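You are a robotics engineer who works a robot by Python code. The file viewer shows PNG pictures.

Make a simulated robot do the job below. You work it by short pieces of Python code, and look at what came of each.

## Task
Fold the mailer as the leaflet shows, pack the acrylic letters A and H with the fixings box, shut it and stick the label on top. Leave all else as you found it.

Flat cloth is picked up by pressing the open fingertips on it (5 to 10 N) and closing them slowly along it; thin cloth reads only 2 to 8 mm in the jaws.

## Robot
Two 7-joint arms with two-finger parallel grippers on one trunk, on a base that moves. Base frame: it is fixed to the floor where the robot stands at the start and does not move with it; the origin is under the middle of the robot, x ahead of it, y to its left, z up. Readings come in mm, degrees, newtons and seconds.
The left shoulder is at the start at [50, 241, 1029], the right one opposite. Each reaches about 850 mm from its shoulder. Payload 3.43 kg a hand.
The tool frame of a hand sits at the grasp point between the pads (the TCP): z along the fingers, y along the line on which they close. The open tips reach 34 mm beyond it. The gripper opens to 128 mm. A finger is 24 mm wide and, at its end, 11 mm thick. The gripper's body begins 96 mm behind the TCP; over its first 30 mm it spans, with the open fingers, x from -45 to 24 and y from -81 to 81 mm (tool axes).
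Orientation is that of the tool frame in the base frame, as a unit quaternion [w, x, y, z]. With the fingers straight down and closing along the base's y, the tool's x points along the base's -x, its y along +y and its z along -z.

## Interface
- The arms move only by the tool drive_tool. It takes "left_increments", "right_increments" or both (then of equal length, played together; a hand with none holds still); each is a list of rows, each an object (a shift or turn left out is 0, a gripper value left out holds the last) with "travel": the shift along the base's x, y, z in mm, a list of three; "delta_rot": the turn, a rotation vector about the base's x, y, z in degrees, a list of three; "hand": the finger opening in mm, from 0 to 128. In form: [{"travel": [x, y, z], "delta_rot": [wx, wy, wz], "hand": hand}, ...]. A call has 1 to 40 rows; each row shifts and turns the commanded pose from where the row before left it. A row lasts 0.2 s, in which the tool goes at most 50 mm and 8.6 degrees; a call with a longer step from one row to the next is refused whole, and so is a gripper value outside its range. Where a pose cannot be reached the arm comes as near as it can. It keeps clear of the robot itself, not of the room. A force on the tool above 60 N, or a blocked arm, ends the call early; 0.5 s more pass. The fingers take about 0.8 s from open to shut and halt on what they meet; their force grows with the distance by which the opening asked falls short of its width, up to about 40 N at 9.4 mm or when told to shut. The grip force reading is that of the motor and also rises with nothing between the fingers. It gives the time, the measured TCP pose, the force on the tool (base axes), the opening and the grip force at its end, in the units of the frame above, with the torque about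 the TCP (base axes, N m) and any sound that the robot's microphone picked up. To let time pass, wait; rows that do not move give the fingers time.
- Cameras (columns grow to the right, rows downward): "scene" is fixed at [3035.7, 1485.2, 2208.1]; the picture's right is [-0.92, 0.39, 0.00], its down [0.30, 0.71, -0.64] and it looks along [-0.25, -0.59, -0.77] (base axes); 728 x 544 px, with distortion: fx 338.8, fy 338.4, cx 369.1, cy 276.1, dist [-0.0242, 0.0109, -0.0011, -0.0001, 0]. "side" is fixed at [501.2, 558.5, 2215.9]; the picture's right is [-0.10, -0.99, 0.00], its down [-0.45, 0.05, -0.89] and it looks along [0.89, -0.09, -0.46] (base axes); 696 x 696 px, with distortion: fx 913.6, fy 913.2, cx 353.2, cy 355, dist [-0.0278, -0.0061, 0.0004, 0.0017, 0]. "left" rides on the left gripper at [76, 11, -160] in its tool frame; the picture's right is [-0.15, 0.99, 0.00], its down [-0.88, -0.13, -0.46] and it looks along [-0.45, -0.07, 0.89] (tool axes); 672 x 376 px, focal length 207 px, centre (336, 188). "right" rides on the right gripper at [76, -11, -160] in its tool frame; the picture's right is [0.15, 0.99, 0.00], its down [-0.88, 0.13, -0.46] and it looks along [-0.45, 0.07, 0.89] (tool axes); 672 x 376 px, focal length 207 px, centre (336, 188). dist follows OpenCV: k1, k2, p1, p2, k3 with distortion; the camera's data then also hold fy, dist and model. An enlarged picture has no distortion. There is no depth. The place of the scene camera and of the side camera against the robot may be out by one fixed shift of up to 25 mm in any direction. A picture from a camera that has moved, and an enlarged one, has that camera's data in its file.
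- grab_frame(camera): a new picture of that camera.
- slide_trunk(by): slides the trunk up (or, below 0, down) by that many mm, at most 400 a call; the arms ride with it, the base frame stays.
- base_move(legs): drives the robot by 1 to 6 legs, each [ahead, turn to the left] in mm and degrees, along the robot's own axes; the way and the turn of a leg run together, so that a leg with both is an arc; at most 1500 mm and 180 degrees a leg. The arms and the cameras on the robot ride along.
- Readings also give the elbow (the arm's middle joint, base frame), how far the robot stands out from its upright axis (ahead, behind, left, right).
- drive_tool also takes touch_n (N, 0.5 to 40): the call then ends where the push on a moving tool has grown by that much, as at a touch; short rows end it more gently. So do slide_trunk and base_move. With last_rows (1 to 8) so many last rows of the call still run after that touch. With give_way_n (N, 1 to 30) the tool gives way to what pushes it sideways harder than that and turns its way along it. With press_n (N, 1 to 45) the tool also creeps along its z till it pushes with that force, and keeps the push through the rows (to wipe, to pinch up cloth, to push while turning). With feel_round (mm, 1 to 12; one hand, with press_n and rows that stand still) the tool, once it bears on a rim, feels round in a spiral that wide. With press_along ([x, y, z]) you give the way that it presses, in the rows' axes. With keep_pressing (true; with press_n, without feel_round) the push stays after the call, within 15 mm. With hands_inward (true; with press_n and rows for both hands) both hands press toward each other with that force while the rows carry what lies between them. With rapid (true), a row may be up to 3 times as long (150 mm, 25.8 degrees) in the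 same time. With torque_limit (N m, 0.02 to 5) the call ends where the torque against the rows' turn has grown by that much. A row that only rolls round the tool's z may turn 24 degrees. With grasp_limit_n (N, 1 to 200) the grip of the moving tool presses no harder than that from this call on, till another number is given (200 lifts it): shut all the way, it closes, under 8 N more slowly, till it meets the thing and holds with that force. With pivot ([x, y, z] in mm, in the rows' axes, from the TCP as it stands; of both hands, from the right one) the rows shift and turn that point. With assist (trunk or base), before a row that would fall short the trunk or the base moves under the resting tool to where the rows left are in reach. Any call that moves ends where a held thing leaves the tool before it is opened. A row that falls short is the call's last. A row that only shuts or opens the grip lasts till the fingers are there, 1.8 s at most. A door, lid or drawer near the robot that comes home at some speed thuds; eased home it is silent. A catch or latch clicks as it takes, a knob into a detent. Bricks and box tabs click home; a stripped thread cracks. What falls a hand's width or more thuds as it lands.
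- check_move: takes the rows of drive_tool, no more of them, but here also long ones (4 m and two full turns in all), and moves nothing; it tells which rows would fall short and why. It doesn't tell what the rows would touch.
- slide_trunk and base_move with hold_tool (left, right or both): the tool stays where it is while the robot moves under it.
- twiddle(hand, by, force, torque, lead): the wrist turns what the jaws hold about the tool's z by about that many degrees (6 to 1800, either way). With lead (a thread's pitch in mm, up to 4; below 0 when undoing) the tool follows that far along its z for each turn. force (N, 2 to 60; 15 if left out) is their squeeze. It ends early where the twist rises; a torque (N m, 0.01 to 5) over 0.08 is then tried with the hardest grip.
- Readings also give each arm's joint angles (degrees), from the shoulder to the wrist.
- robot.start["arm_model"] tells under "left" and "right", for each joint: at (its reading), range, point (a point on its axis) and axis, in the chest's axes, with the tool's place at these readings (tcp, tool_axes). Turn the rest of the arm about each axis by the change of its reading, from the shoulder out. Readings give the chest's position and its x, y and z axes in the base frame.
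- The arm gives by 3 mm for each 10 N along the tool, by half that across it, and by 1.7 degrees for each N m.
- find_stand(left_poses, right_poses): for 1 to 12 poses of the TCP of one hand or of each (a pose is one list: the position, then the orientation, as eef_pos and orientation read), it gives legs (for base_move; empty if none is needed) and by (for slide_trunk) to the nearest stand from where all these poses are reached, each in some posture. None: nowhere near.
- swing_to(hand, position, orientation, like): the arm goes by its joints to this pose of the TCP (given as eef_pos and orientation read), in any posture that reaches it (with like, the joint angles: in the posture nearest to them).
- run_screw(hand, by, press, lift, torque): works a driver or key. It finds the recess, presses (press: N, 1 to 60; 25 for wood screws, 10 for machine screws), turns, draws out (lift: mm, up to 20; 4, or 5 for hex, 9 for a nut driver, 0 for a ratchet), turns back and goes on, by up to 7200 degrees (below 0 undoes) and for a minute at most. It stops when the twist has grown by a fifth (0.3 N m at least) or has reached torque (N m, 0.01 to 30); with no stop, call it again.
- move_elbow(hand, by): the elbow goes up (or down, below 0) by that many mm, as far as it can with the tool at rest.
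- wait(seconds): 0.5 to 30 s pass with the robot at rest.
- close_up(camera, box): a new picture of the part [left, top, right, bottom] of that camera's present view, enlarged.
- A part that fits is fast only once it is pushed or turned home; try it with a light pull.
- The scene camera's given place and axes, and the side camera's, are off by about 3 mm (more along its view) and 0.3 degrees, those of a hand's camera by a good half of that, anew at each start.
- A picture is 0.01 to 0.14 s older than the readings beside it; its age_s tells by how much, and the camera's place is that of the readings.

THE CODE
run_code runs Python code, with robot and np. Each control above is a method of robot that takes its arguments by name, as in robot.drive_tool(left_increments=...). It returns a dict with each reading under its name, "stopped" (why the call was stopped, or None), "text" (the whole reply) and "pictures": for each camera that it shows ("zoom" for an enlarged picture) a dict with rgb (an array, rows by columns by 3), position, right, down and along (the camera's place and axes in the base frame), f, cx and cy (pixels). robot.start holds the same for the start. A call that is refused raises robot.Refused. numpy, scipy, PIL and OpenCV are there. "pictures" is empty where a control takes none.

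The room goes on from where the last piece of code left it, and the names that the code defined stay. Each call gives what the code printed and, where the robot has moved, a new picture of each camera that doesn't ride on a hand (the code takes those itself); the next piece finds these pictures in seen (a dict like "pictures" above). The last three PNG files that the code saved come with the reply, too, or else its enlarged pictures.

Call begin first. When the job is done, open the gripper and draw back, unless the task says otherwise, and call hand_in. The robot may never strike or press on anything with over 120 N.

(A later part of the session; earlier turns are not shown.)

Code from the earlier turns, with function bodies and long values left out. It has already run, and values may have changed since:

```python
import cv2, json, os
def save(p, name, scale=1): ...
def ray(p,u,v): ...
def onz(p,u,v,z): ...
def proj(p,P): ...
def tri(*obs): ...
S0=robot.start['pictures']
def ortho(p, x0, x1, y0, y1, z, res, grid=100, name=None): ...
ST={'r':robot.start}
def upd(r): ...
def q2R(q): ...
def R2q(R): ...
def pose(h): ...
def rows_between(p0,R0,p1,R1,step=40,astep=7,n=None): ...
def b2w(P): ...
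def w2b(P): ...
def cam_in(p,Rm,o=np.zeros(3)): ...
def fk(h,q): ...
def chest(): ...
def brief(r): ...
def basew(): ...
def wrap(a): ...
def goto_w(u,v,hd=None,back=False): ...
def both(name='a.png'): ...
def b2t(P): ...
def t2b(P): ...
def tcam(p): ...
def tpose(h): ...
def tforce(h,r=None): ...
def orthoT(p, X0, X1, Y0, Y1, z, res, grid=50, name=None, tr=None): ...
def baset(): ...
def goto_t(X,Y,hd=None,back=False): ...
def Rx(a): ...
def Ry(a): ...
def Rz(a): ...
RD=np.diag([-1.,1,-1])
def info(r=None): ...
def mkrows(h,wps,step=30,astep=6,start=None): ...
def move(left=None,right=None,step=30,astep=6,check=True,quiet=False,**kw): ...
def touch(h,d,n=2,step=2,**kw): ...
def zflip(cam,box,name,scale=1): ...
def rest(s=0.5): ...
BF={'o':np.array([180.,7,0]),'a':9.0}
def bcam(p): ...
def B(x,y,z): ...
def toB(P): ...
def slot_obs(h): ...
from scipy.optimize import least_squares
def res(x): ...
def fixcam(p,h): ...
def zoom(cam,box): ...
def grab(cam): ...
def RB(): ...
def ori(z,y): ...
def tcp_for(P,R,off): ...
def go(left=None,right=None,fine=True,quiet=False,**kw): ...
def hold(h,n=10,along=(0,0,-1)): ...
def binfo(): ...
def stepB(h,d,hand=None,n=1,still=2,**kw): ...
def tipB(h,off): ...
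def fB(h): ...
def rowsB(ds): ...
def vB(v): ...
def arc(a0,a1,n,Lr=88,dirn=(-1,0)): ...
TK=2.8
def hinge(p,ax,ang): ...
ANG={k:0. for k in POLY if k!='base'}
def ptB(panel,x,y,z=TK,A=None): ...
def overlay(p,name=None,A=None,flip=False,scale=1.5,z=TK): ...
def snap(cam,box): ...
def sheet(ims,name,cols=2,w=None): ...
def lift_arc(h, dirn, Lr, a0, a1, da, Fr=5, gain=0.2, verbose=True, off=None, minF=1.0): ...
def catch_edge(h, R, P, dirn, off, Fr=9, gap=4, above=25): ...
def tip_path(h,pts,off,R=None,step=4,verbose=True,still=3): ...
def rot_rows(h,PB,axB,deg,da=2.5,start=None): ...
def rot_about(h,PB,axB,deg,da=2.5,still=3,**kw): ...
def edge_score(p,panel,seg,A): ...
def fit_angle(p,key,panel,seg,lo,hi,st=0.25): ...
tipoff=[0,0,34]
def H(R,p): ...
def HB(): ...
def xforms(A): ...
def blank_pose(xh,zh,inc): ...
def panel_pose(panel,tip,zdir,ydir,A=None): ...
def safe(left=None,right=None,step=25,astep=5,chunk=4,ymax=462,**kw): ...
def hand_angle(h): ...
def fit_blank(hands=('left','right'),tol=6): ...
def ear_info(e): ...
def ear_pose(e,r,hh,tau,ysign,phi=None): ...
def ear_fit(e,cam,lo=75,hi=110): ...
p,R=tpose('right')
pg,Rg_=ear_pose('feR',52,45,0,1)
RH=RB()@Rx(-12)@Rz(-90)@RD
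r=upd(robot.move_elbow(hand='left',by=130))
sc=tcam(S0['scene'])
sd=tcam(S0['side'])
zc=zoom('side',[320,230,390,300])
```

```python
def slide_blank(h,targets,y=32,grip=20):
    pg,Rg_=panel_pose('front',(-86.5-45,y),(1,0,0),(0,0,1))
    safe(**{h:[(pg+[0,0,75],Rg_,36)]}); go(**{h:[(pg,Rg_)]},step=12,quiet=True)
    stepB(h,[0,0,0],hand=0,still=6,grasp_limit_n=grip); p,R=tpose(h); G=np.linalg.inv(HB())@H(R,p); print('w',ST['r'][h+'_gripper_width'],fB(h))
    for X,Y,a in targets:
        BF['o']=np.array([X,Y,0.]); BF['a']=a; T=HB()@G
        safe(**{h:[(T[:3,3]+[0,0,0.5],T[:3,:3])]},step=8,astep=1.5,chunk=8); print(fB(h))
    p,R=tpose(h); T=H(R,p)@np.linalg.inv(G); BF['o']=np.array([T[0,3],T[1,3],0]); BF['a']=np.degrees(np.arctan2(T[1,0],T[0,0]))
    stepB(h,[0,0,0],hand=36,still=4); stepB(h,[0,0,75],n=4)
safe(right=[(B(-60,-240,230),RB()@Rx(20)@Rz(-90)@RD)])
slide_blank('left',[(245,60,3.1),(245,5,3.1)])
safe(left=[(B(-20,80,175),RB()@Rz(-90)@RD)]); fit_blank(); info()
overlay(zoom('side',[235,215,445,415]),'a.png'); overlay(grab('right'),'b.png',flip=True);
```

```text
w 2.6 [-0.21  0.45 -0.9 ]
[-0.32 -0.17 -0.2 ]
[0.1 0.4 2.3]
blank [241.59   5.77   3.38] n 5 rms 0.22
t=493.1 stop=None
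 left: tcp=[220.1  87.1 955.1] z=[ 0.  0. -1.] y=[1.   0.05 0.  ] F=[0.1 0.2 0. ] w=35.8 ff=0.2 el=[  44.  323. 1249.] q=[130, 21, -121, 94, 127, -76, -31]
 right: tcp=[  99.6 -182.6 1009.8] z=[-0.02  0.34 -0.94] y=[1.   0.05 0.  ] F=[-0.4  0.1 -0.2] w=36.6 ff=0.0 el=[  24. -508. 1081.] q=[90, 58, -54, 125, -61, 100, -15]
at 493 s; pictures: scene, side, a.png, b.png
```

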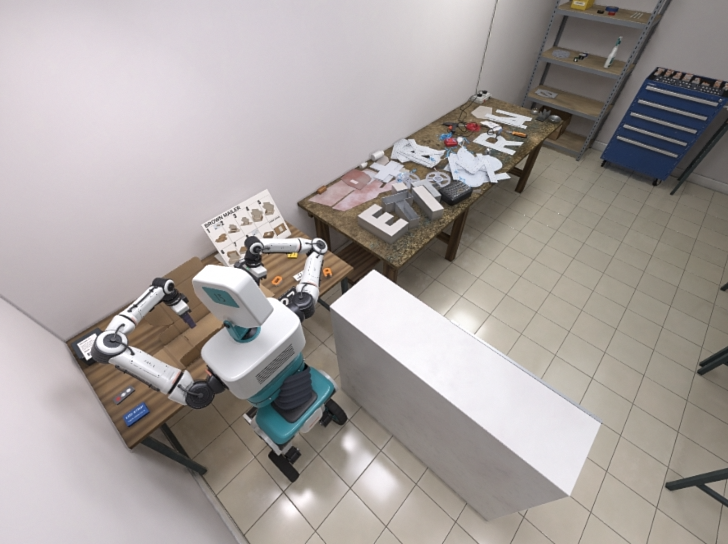

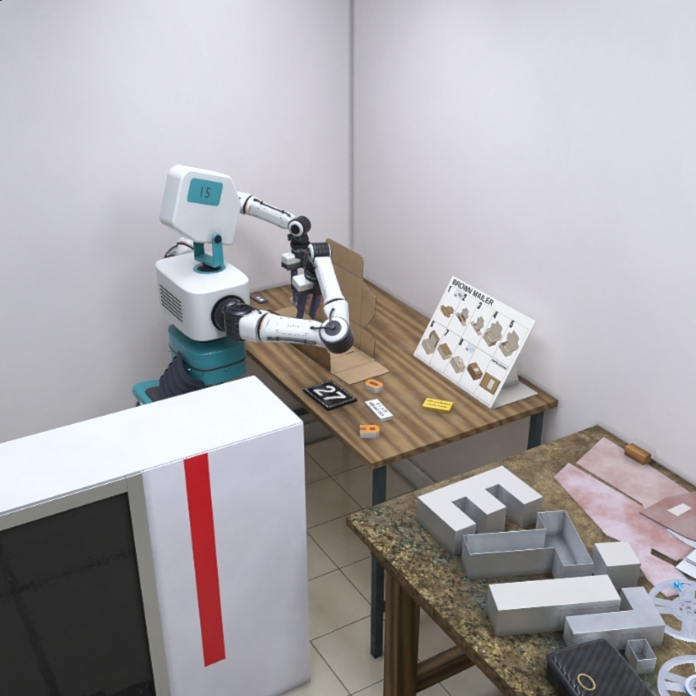

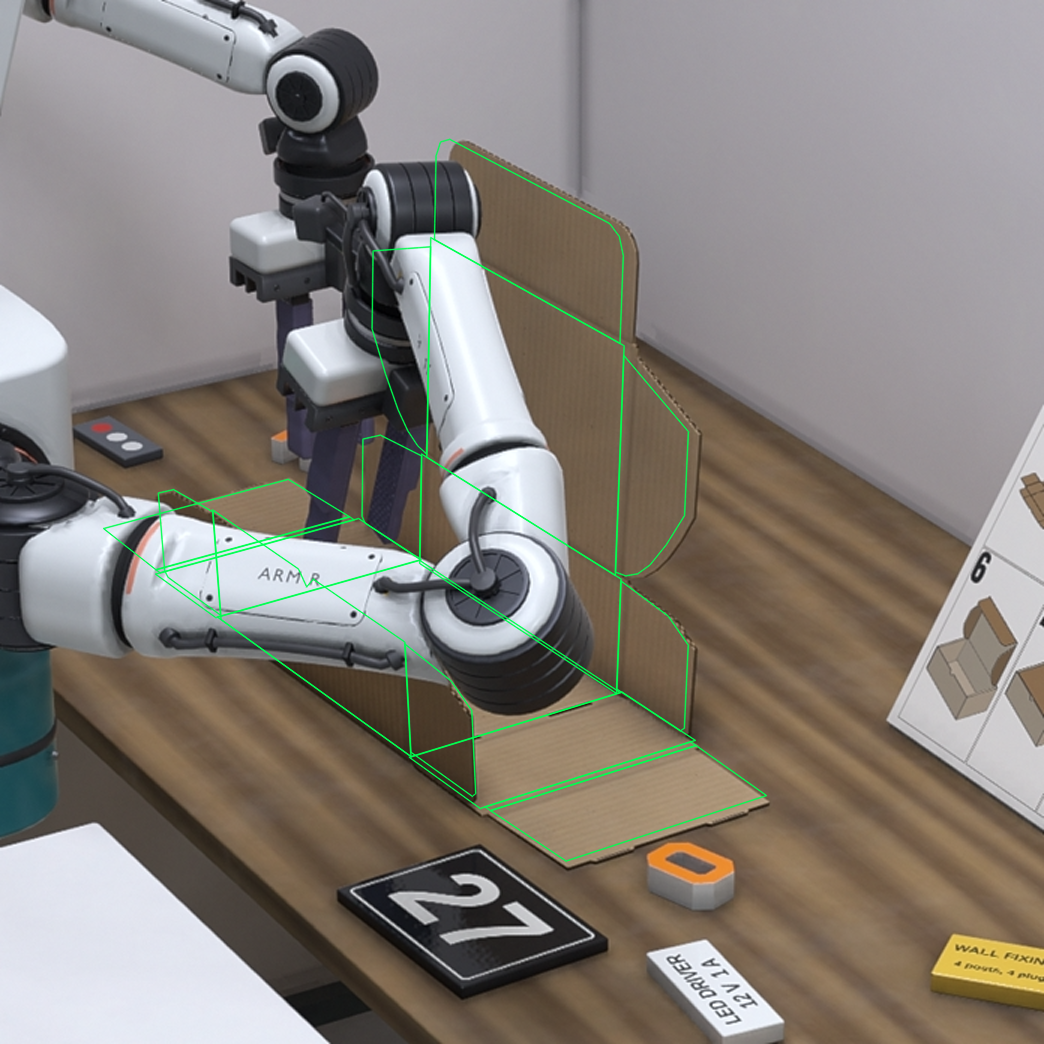

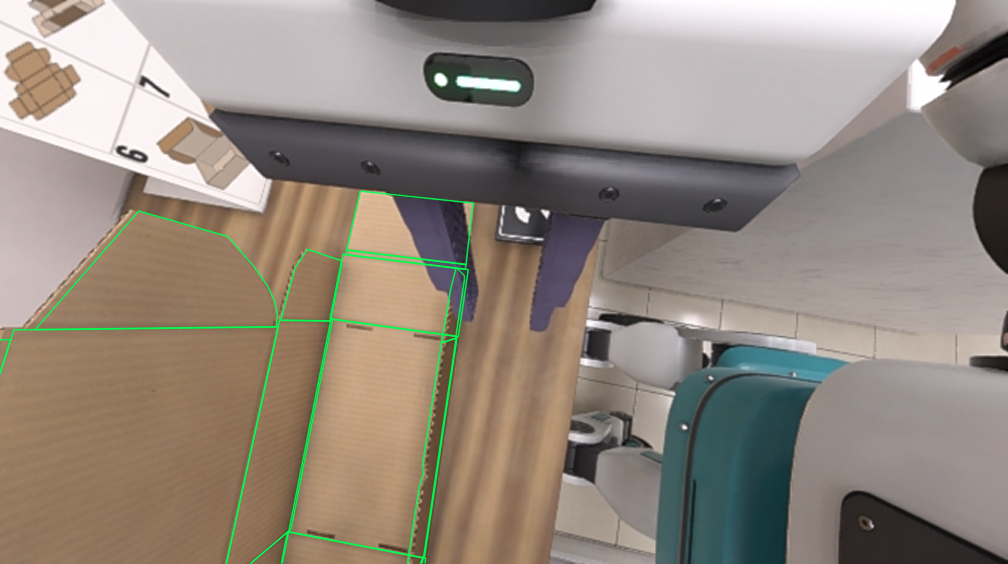

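```python
def wall_fit(cam,which,side,lo=78,hi=98):
    sx=-1 if which=='front' else 1
    if which=='front': panel,seg='front',[(-174.5,side*20),(-174.5,side*125)]
    else: panel,seg=('beL' if side>0 else 'beR'),[(172.7,side*134),(169.2,side*185)]
    P=B(*ptB(panel,*np.mean(seg,0),1.4)); uv=proj(tcam(grab(cam)),P)[0]
    z=zoom(cam,[max(0,uv[0]-90),max(0,uv[1]-60),min(672,uv[0]+90),min(376,uv[1]+60)])
    return fit_angle(z,which,panel,seg,lo,hi)
print(wall_fit('left','front',1),wall_fit('left','back',1),wall_fit('right','front',-1),wall_fit('right','back',-1))
pg,Rg_=ear_pose('feR',52,45,0,1)
RH=RB()@Rx(-12)@Rz(-90)@RD
safe(left=[(tcp_for(B(-5,100,120),RH,tipoff),RH,0),(tcp_for(B(-5,100,14),RH,tipoff),RH)],right=[(pg+[0,0,75],Rg_,36)])
touch('left',[0,0,-14],2,1); hold('left',15)
go(right=[(pg,Rg_)],step=10,quiet=True); overlay(grab('right'),'a.png',flip=True); binfo()
```

```text
(88.0, 26.5) (86.0, 32.0) (87.5, 24.0) (86.25, 23.8)
t=498.9 stop=stopped in row 11 (left hand): the force on the tool changed by as much as was asked; the commanded pose now lies on the row's line, as far along as the tool got
 left: tcp=[230.1 112.3 819.6] z=[ 0.01 -0.21 -0.98] y=[ 1.    0.06 -0.  ] F=[-0.1  0.7 -0.1] w=0.0 ff=12.2 el=[  59.  381. 1165.] q=[114, 33, -125, 101, 114, -56, -34]
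 right: tcp=[ 162.9 -180.5  936.4] z=[ 0.04  0.01 -1.  ] y=[1.   0.06 0.04] F=[0.2 0.5 0. ] w=36.6 ff=0.0 el=[  70. -459. 1101.] q=[98, 45, -78, 118, -79, 102, -16]
t=499.8 stop=None
 left: tcp=[230.  112.2 819.3] z=[ 0.01 -0.21 -0.98] y=[ 1.    0.06 -0.  ] F=[-3.5  2.  15.1] w=0.0 ff=11.8 el=[  58.  382. 1167.] q=[114, 33, -125, 101, 114, -56, -34]
 right: tcp=[ 162.2 -180.1  935.1] z=[ 0.04  0.01 -1.  ] y=[1.   0.06 0.04] F=[-0.1  0.4  0.6] w=36.6 ff=0.1 el=[  70. -459. 1101.] q=[97, 45, -78, 118, -79, 102, -16]
  B left tcp [ -5.2 107.   39.6] tip [-5.3 99.9  6.3] F [-2.   1.8 14.9] w 0.0
  B right tcp [ -90.6 -181.5   80.6] tip [ -89.4 -181.7   46.6] F [ 0.4 -0.2  0.3] w 36.6
at 504 s; pictures: scene, side, a.png
```

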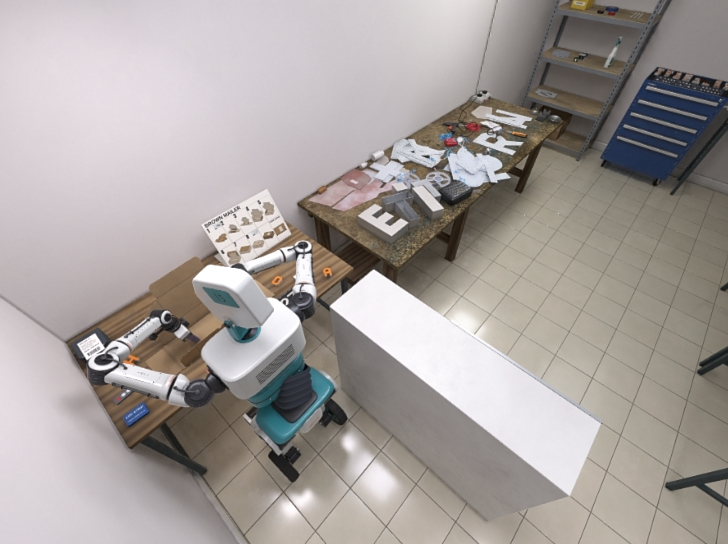

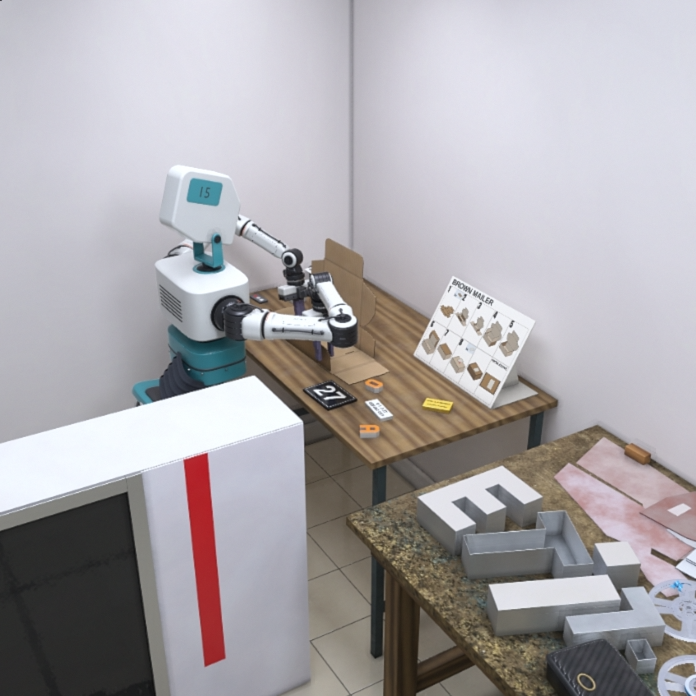

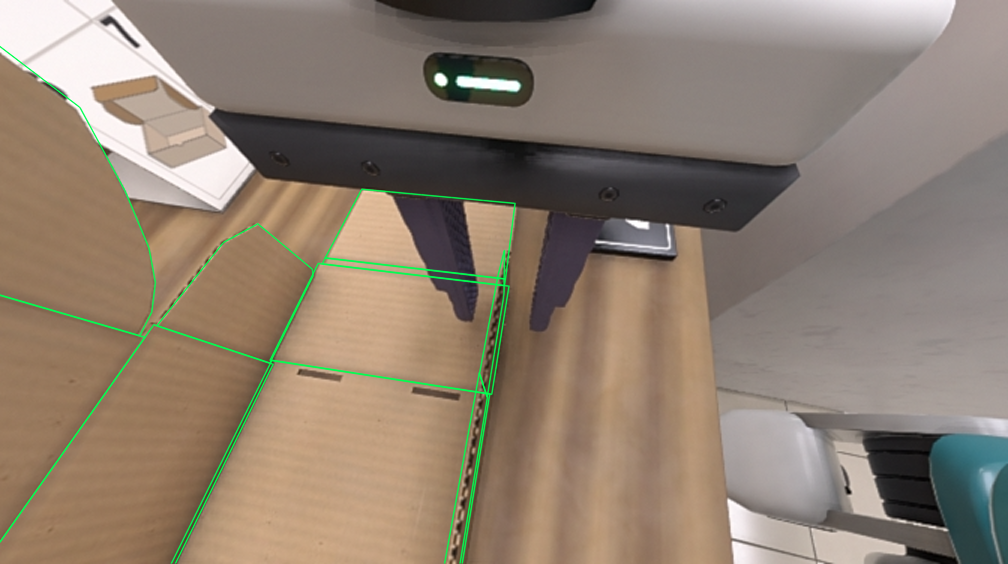

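```python
ANG['back']=86; ANG['front']=87.8
def turn_ear(h,e,phi0,phi1,seg=27):
    _,_,P,ax=ear_info(e); n=int(np.ceil(abs(phi1-phi0)/seg))
    for i in range(n):
        r=rot_about(h,P,ax,(phi1-phi0)/n,da=3.5,still=2)
        if r['stopped'] or np.linalg.norm(fB(h))>14 or b2t(r['left_elbow'])[1]>470: raise RuntimeError('check')
stepB('right',[0,0,0],hand=0,still=6,grasp_limit_n=14); binfo()
turn_ear('right','feR',0,131); ANG['feR']=131; overlay(grab('right'),'a.png',flip=True)
turn_ear('right','feR',131,92); stepB('right',[0,0,0],hand=36,still=4); rest(1)
ANG['feR']=92; a,z=ear_fit('feR','right'); print(a)
if a[1]>8: ANG['feR']=a[0]
overlay(grab('right'),'b.png',flip=True); info()
```

```text
B left tcp [ -5.2 106.9  39.6] tip [-5.2 99.9  6.3] F [-2.2  2.  14. ] w 0.0
  B right tcp [ -90.2 -181.5   80.9] tip [ -88.9 -181.6   46.9] F [ 2.  -1.   1.4] w 2.1
rot 26.2 F [0.2 1.7 0.8] M [ 0.01  0.03 -0.13] w 2.1 el [  59.  384. 1163.] 
rot 26.2 F [ 1.7 -0.8  0.7] M [ 0.13 -0.03 -0.01] w 2.1 el [  59.  384. 1163.] 
rot 26.2 F [ 1.2 -0.9  0.9] M [ 0.11 -0.   -0.05] w 2.1 el [  59.  384. 1163.] 
rot 26.2 F [-0.4 -3.2  1.5] M [0.09 0.13 0.08] w 2.1 el [  59.  384. 1163.] 
rot 26.2 F [-1.5 -3.5  1.2] M [0.04 0.15 0.  ] w 2.1 el [  62.  381. 1167.] 
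rot -19.5 F [-1.4 -3.4  2.1] M [0.21 0.07 0.18] w 2.1 el [  62.  381. 1165.] 
rot -19.5 F [-0.1 -0.5  2.6] M [0.05 0.12 0.02] w 2.1 el [  62.  381. 1165.] 
(87.25, 20.4)
t=524.6 stop=None
 left: tcp=[230.4 112.  819.3] z=[ 0.01 -0.21 -0.98] y=[ 1.    0.06 -0.  ] F=[-1.8  2.4 15.6] w=0.0 ff=12.3 el=[  62.  381. 1165.] q=[113, 33, -125, 101, 114, -56, -34]
 right: tcp=[ 211.1 -125.   862.3] z=[ 0.04 -0.   -1.  ] y=[-0.09  1.   -0.01] F=[-0.   0.2 -0.6] w=36.2 ff=0.0 el=[ 109. -406. 1067.] q=[89, 34, -84, 107, -92, 95, -110]
at 525 s; pictures: scene, side, a.png, b.png
```

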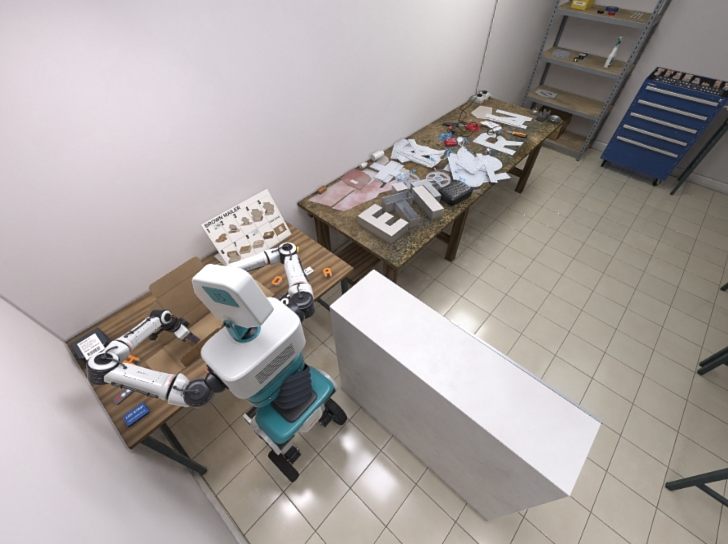

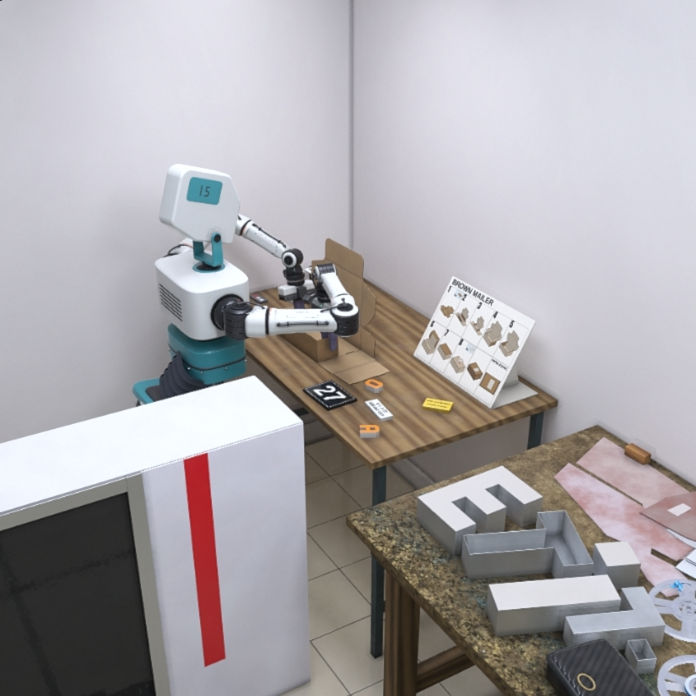

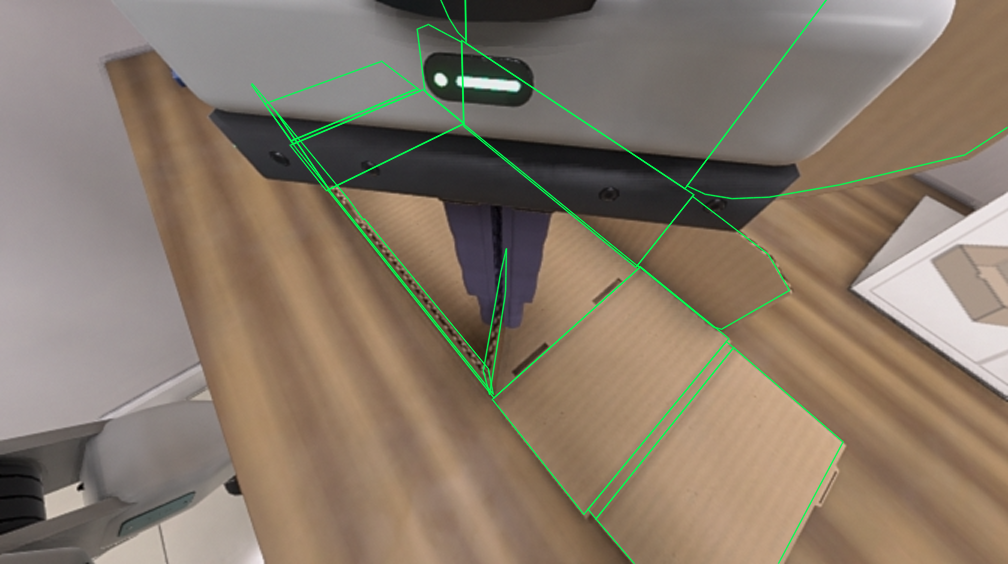

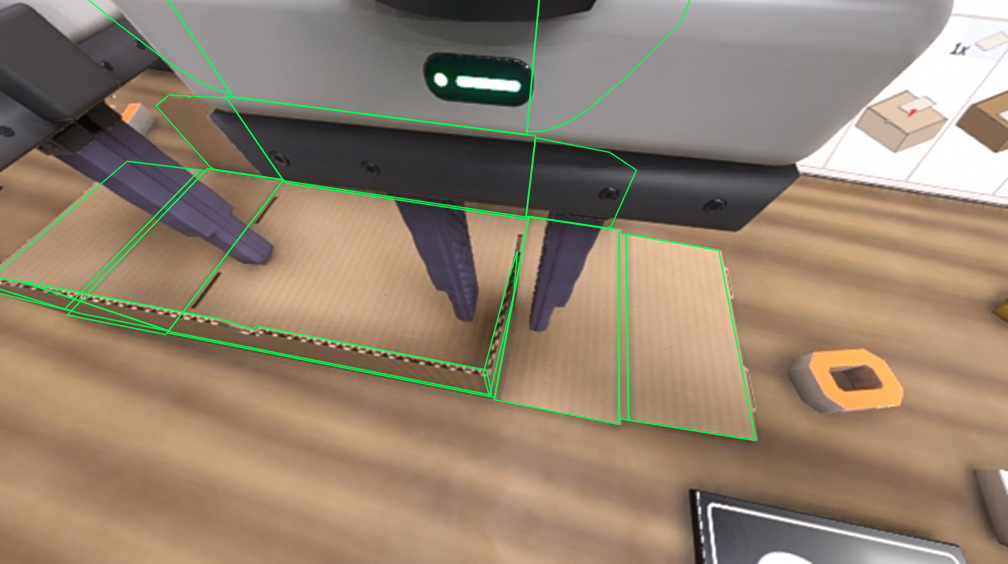

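```python
stepB('right',[0,0,0],hand=0,still=6,grasp_limit_n=14)
turn_ear('right','feR',92,138); turn_ear('right','feR',138,93); stepB('right',[0,0,0],hand=36,still=4); rest(1)
ANG['feR']=92; a,z=ear_fit('feR','right'); print(a)
if a[1]>8: ANG['feR']=a[0]
stepB('right',[0,0,70],n=4)
safe(right=[(B(-10,-200,170),RB()@Rx(10)@Rz(-45)@RD),(B(0,-275,150),RB()@Rx(40)@Rz(-90)@RD)])
fit_blank(); print(wall_fit('right','front',-1),wall_fit('right','back',-1),ear_fit('feR','right')[0])
overlay(grab('right'),'b.png',flip=True); info()
```

```text
rot 23.0 F [ 0.1 -2.7 -0.3] M [ 0.15 -0.04  0.1 ] w 2.2 el [  60.  383. 1163.] 
rot 23.0 F [ 0.2 -3.   2.3] M [-0.02 -0.01  0.03] w 2.1 el [  60.  383. 1163.] 
rot -22.5 F [-0.7 -1.   0.9] M [0.04 0.05 0.09] w 2.2 el [  60.  383. 1163.] 
rot -22.5 F [-0.1 -1.8  1.8] M [0.08 0.05 0.07] w 2.2 el [  60.  383. 1167.] 
(91.5, 14.6)
blank [242.73   5.07   3.39] n 3 rms 0.3
(88.0, 27.4) (86.25, 26.7) (92.0, 31.0)
t=547.9 stop=None
 left: tcp=[230.4 112.1 819.3] z=[ 0.01 -0.21 -0.98] y=[1.   0.06 0.  ] F=[-1.7  1.  15.2] w=0.0 ff=11.6 el=[  60.  380. 1162.] q=[113, 33, -124, 101, 114, -56, -34]
 right: tcp=[ 258.2 -268.7  929.4] z=[-0.03  0.64 -0.77] y=[ 1.    0.05 -0.  ] F=[-0.6  0.1  0.1] w=36.2 ff=0.1 el=[  -7. -531. 1056.] q=[83, 65, -72, 89, -57, 85, -65]
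at 548 s; pictures: scene, side, b.png
```

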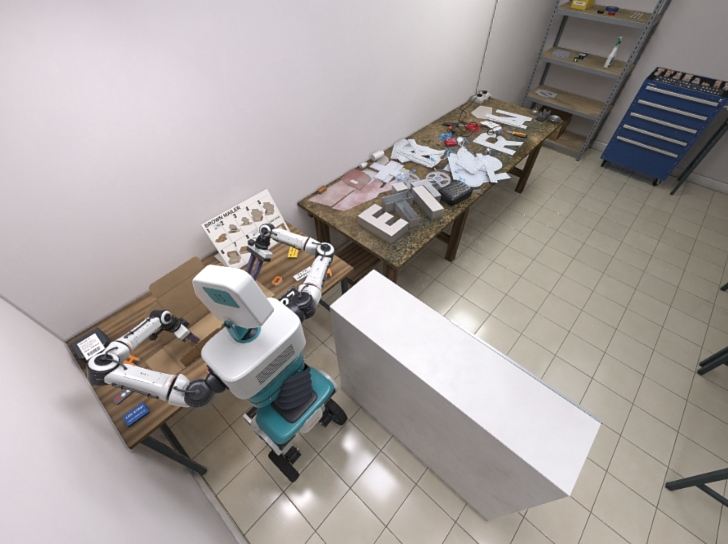

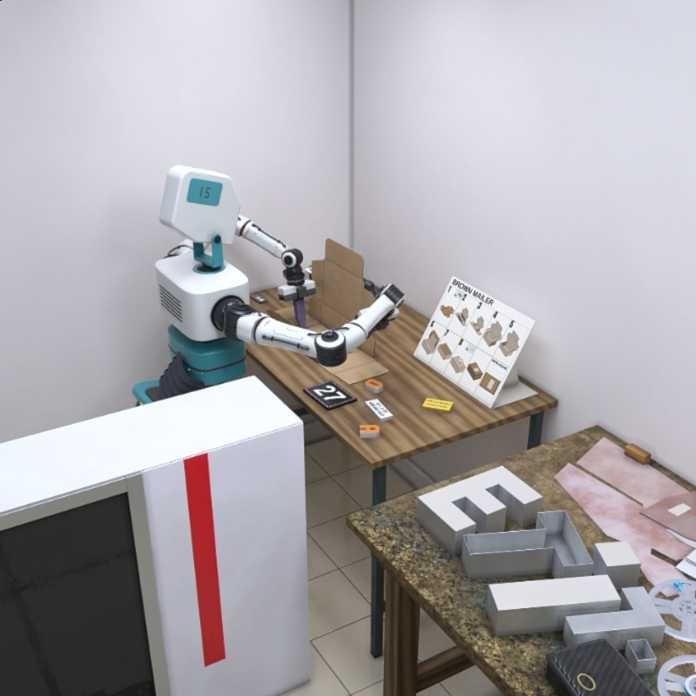

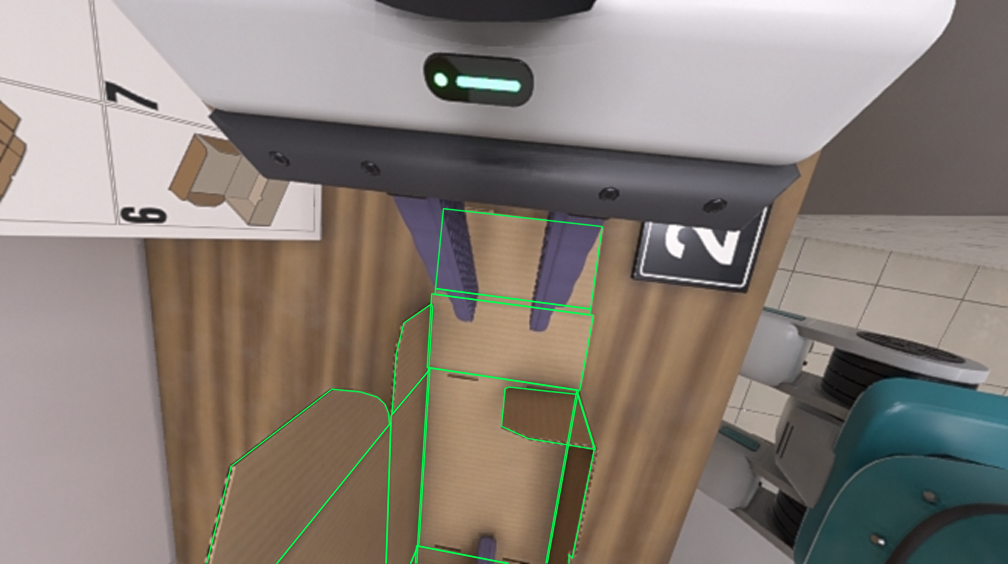

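```python
ANG['back']=86.2; ANG['feR']=92
pg,Rg_=ear_pose('beR',45,52,37,-1,0); print(toB(pg),Rg_[:,0]@RB())
pre=pg-Rg_[:,2]*70
safe(right=[(pre+RB()@[-30,-25,10],Rg_,36),(pre,Rg_)]); go(right=[(pg,Rg_)],step=8,quiet=True,touch_n=4)
overlay(grab('right'),'a.png',flip=True)
_,_,P,ax=ear_info('beR'); print(robot.check_move(right_increments=rot_rows('right',P,ax,138,5))['text'])
stepB('right',[0,0,0],hand=0,still=6,grasp_limit_n=14); binfo()
turn_ear('right','beR',0,100); ANG['beR']=100; overlay(zoom('side',[275,225,445,395]),'b.png'); info()
```

```text
[  91.75 -194.96   80.38] [0.04 0.8  0.6 ]
every row is in reach
  B left tcp [ -5.9 107.5  39.6] tip [ -5.9 100.3   6.4] F [-1.8  0.6 15.2] w 0.0
  B right tcp [  92.7 -195.5   82.2] tip [  90.8 -175.1   55.1] F [-1.5  1.  -0.8] w 2.2
rot 25.0 F [ 0.7 -0.7  2.1] M [-0.09 -0.09  0.02] w 2.2 el [  62.  383. 1159.] 
rot 25.0 F [ 1.  -1.6 -1.1] M [-0.21  0.02 -0.01] w 2.2 el [  60.  382. 1164.] 
rot 25.0 F [ 0.8 -3.6  0.2] M [-0.14 -0.03 -0.13] w 2.2 el [  62.  380. 1161.] 
rot 25.0 F [-1.  -2.9  0.1] M [-0.19 -0.03 -0.17] w 2.1 el [  62.  380. 1161.] 
t=567.1 stop=None
 left: tcp=[229.6 111.7 818.2] z=[ 0.02 -0.2  -0.98] y=[1.   0.06 0.01] F=[-0.8  2.3 15. ] w=0.0 ff=11.7 el=[  62.  380. 1161.] q=[113, 33, -124, 101, 114, -56, -33]
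 right: tcp=[ 276.5 -109.9  865.1] z=[ 0.55 -0.08 -0.83] y=[-0.13 -0.99  0.01] F=[-0.8 -2.9  0.1] w=2.1 ff=16.2 el=[ 116. -395. 1057.] q=[88, 30, -89, 116, -125, 94, 93]
at 567 s; pictures: scene, side, a.png, b.png
```

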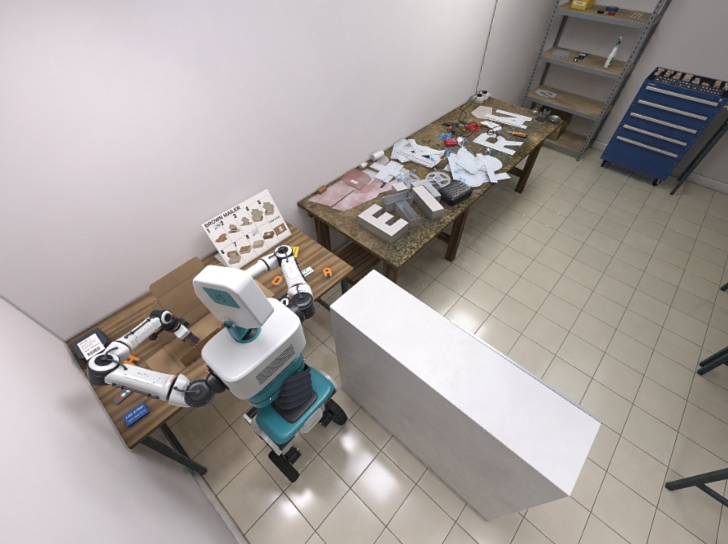

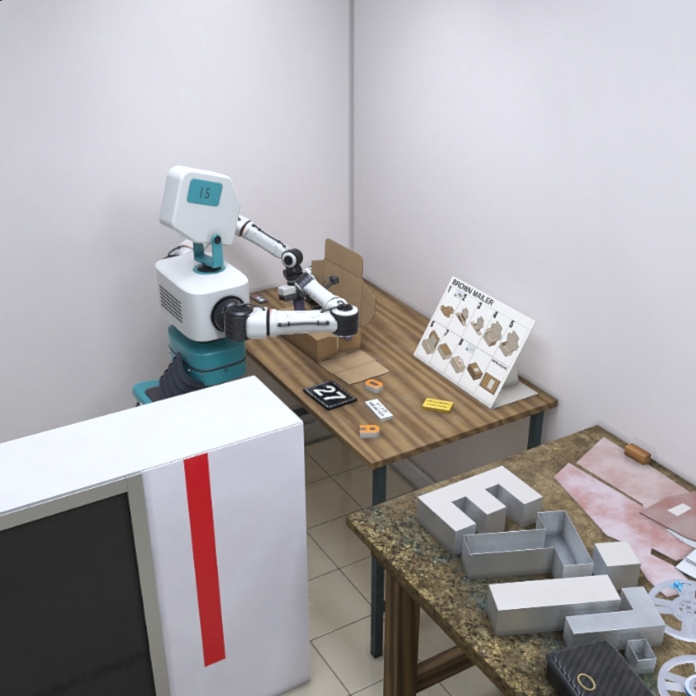

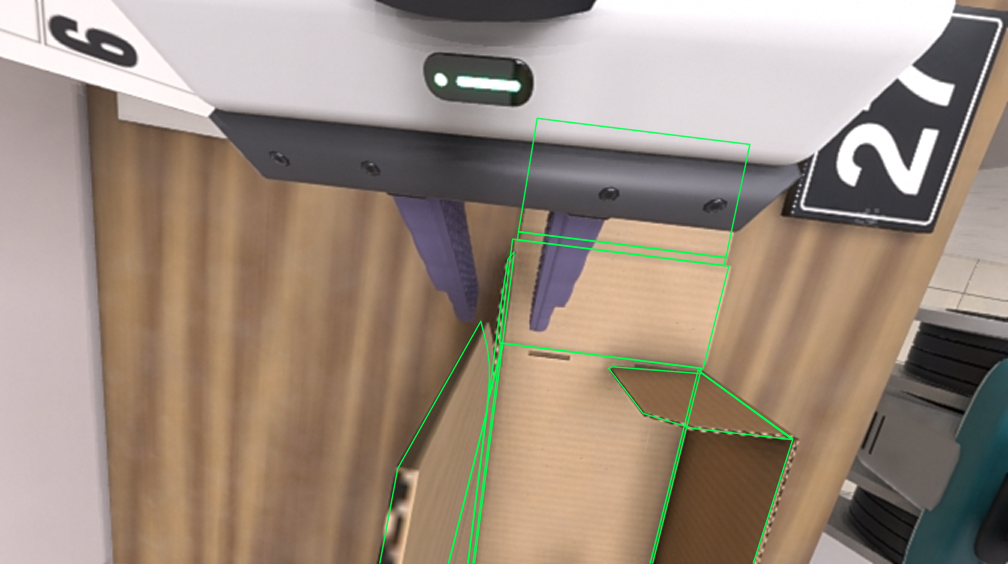

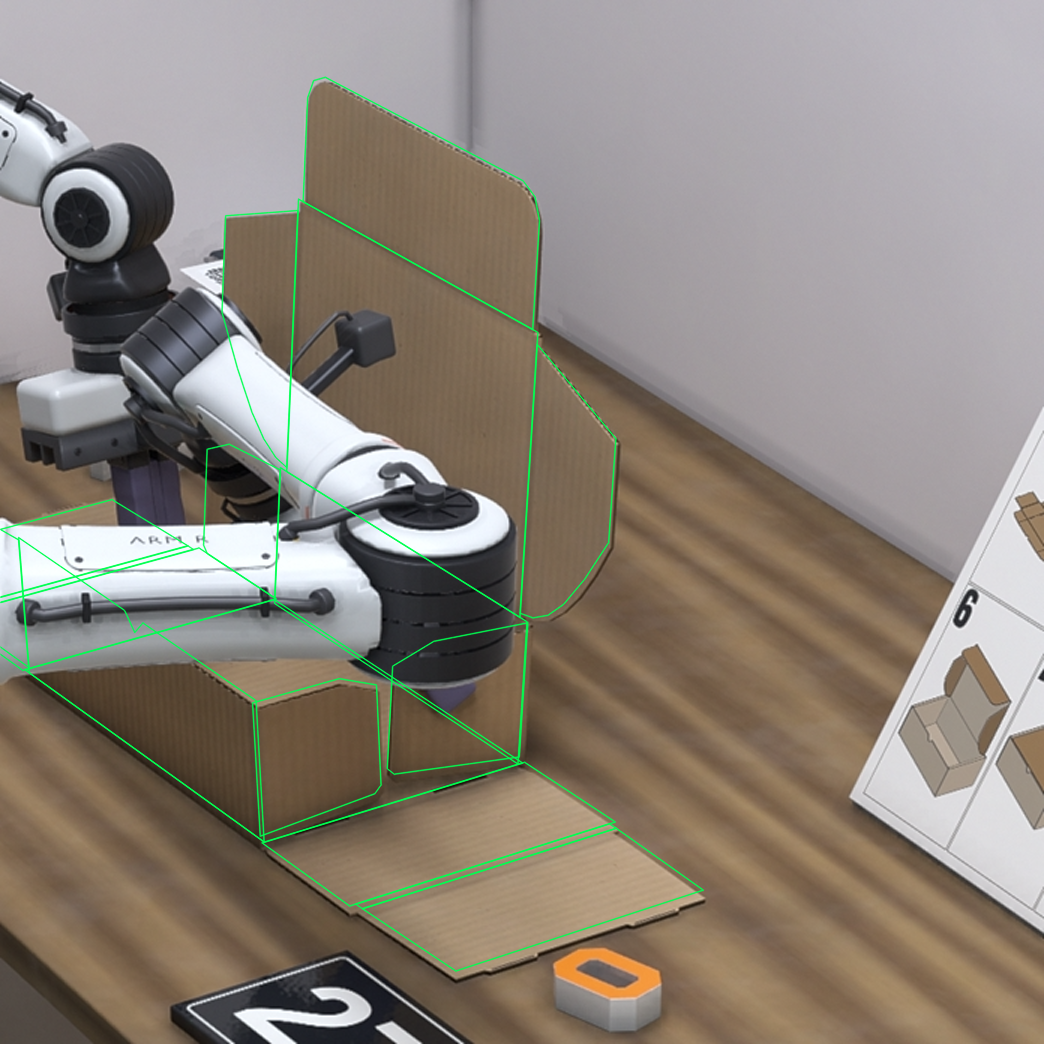

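```python
turn_ear('right','beR',100,138,seg=19); turn_ear('right','beR',138,93); stepB('right',[0,0,0],hand=36,still=4); rest(1)
ANG['beR']=92; a,z=ear_fit('beR','right'); print(a)
if a[1]>8: ANG['beR']=a[0]
overlay(grab('right'),'a.png',flip=True)
print(wall_fit('left','back',1),wall_fit('left','front',1))
```

```text
rot 19.0 F [ 0.4 -3.4 -0.3] M [-0.08 -0.07 -0.14] w 2.0 el [  60.  384. 1163.] 
rot 19.0 F [ 1.3 -3.9  0.5] M [-0.07 -0.09 -0.1 ] w 2.0 el [  61.  385. 1159.] 
rot -22.5 F [ 1.9 -3.   0.6] M [-0.13 -0.15 -0.1 ] w 2.0 el [  61.  385. 1159.] 
rot -22.5 F [ 1.5 -1.8 -0.2] M [-0.14 -0.17 -0.11] w 2.3 el [  61.  385. 1159.] 
(92.75, 31.0)
(87.0, 34.5) (88.0, 5.2)
at 578 s; pictures: scene, side, a.png
```

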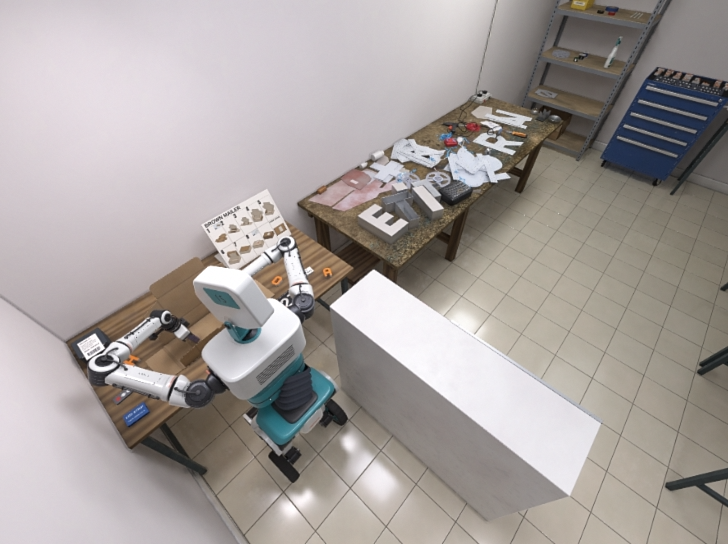

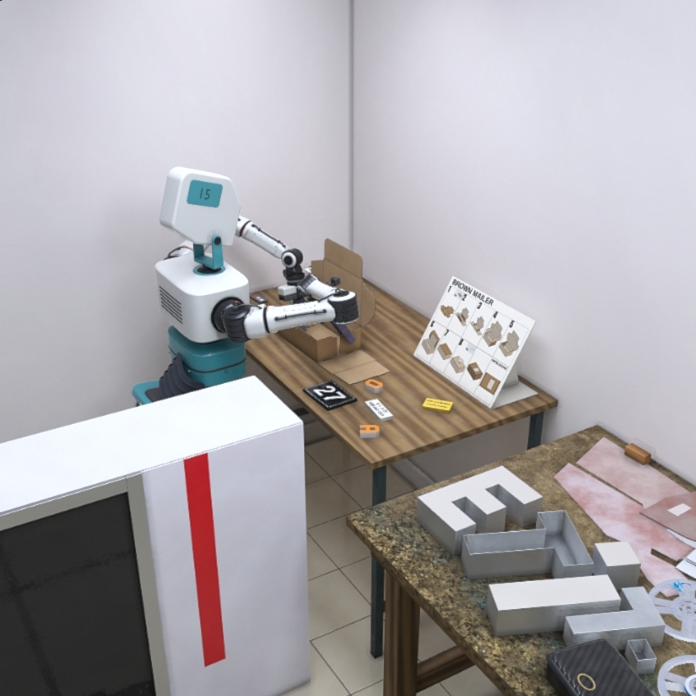

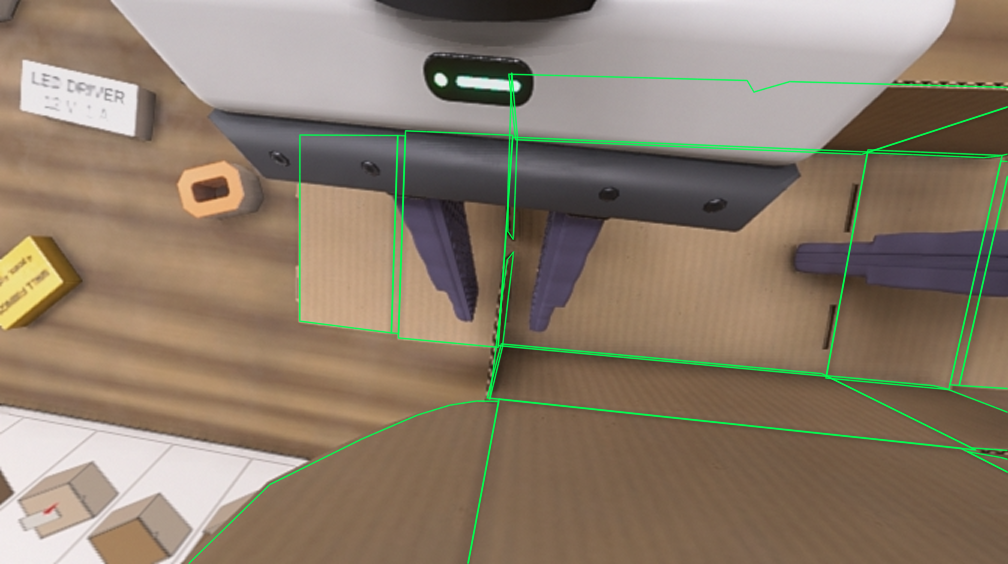

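```python
ANG['back']=86.8
p,R=tpose('right'); safe(right=[(p-R[:,2]*80,None)],step=15)
stepB('left',[0,10,50],n=4)
RHr=RB()@Rx(10)@RD
safe(left=[(B(-20,150,190),RB()@Rx(-10)@Rz(-90)@RD)])
safe(right=[(B(-25,-130,170),RB()@Rz(-90)@RD,0),(tcp_for(B(-5,-88,125),RHr,tipoff),RHr)])
fit_blank()
safe(right=[(tcp_for(B(-5,-88,14),RHr,tipoff),RHr)]); touch('right',[0,0,-14],2,1); hold('right',15)
pg,Rg_=ear_pose('beL',62,40,27,-1,0); print(toB(pg),Rg_[:,0]@RB())
pre=pg-Rg_[:,2]*62
safe(left=[(B(-10,250,170),RB()@Rx(-20)@Rz(-90)@RD,30),(pre+RB()@[0,8,0],Rg_)],chunk=3); info()
overlay(grab('left'),'a.png',flip=True);
```

```text
blank [242.82   6.62   3.54] n 4 rms 0.41
t=602.0 stop=stopped in row 12 (right hand): the force on the tool changed by as much as was asked; the commanded pose now lies on the row's line, as far along as the tool got
 left: tcp=[212.2 154.8 968.9] z=[ 0.01 -0.17 -0.98] y=[1.   0.06 0.  ] F=[0.6 0.9 0.3] w=0.0 ff=11.5 el=[   4.  419. 1213.] q=[129, 41, -116, 102, 124, -78, -37]
 right: tcp=[244.  -87.5 818.9] z=[-0.01  0.17 -0.99] y=[-0.06  0.98  0.17] F=[ 0.4  0.1 -0.3] w=0.4 ff=0.0 el=[ 116. -397. 1054.] q=[88, 32, -90, 97, -88, 80, -116]
t=603.0 stop=None
 left: tcp=[211.2 154.4 969. ] z=[ 0.01 -0.17 -0.98] y=[1.   0.06 0.  ] F=[-0.   0.4 -0.4] w=0.0 ff=11.8 el=[   5.  417. 1213.] q=[129, 41, -116, 102, 124, -78, -37]
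 right: tcp=[243.7 -88.2 816.1] z=[-0.01  0.17 -0.99] y=[-0.06  0.98  0.17] F=[-2.5 -1.4 15.1] w=0.3 ff=0.1 el=[ 113. -400. 1055.] q=[87, 32, -90, 97, -88, 80, -116]
[ 90.42 206.94  71.58] [-0.03  0.89 -0.45]
t=605.9 stop=None
 left: tcp=[239.8 254.9 938.5] z=[ 0.01 -0.36 -0.93] y=[ 1.    0.06 -0.01] F=[ 0.4  0.5 -0.2] w=30.0 ff=0.1 el=[ -29.  473. 1155.] q=[121, 57, -116, 93, 125, -79, -58]
 right: tcp=[243.7 -88.1 816.1] z=[-0.01  0.17 -0.99] y=[-0.06  0.98  0.17] F=[-2.2 -1.3 14.9] w=0.6 ff=0.1 el=[ 115. -398. 1053.] q=[87, 32, -90, 97, -88, 80, -116]
Traceback (most recent call last):
  File "code61", line 12, in <module>
    safe(left=[(B(-10,250,170),RB()@Rx(-20)@Rz(-90)@RD,30),(pre+RB()@[0,8,0],Rg_)],chunk=3); info()
    ~~~~^^^^^^^^^^^^^^^^^^^^^^^^^^^^^^^^^^^^^^^^^^^^^^^^^^^^^^^^^^^^^^^^^^^^^^^^^^^^^^^^^^^
  File "code47", line 16, in safe
    if y>ymax and y>last+1: info(); raise RuntimeError('left elbow near the wall')
                                    ^^^^^^^^^^^^^^^^^^^^^^^^^^^^^^^^^^^^^^^^^^^^^^
RuntimeError: left elbow near the wall
at 606 s; pictures: scene, side, 863_zoom.png, 864_zoom.png, 865_zoom.png
```

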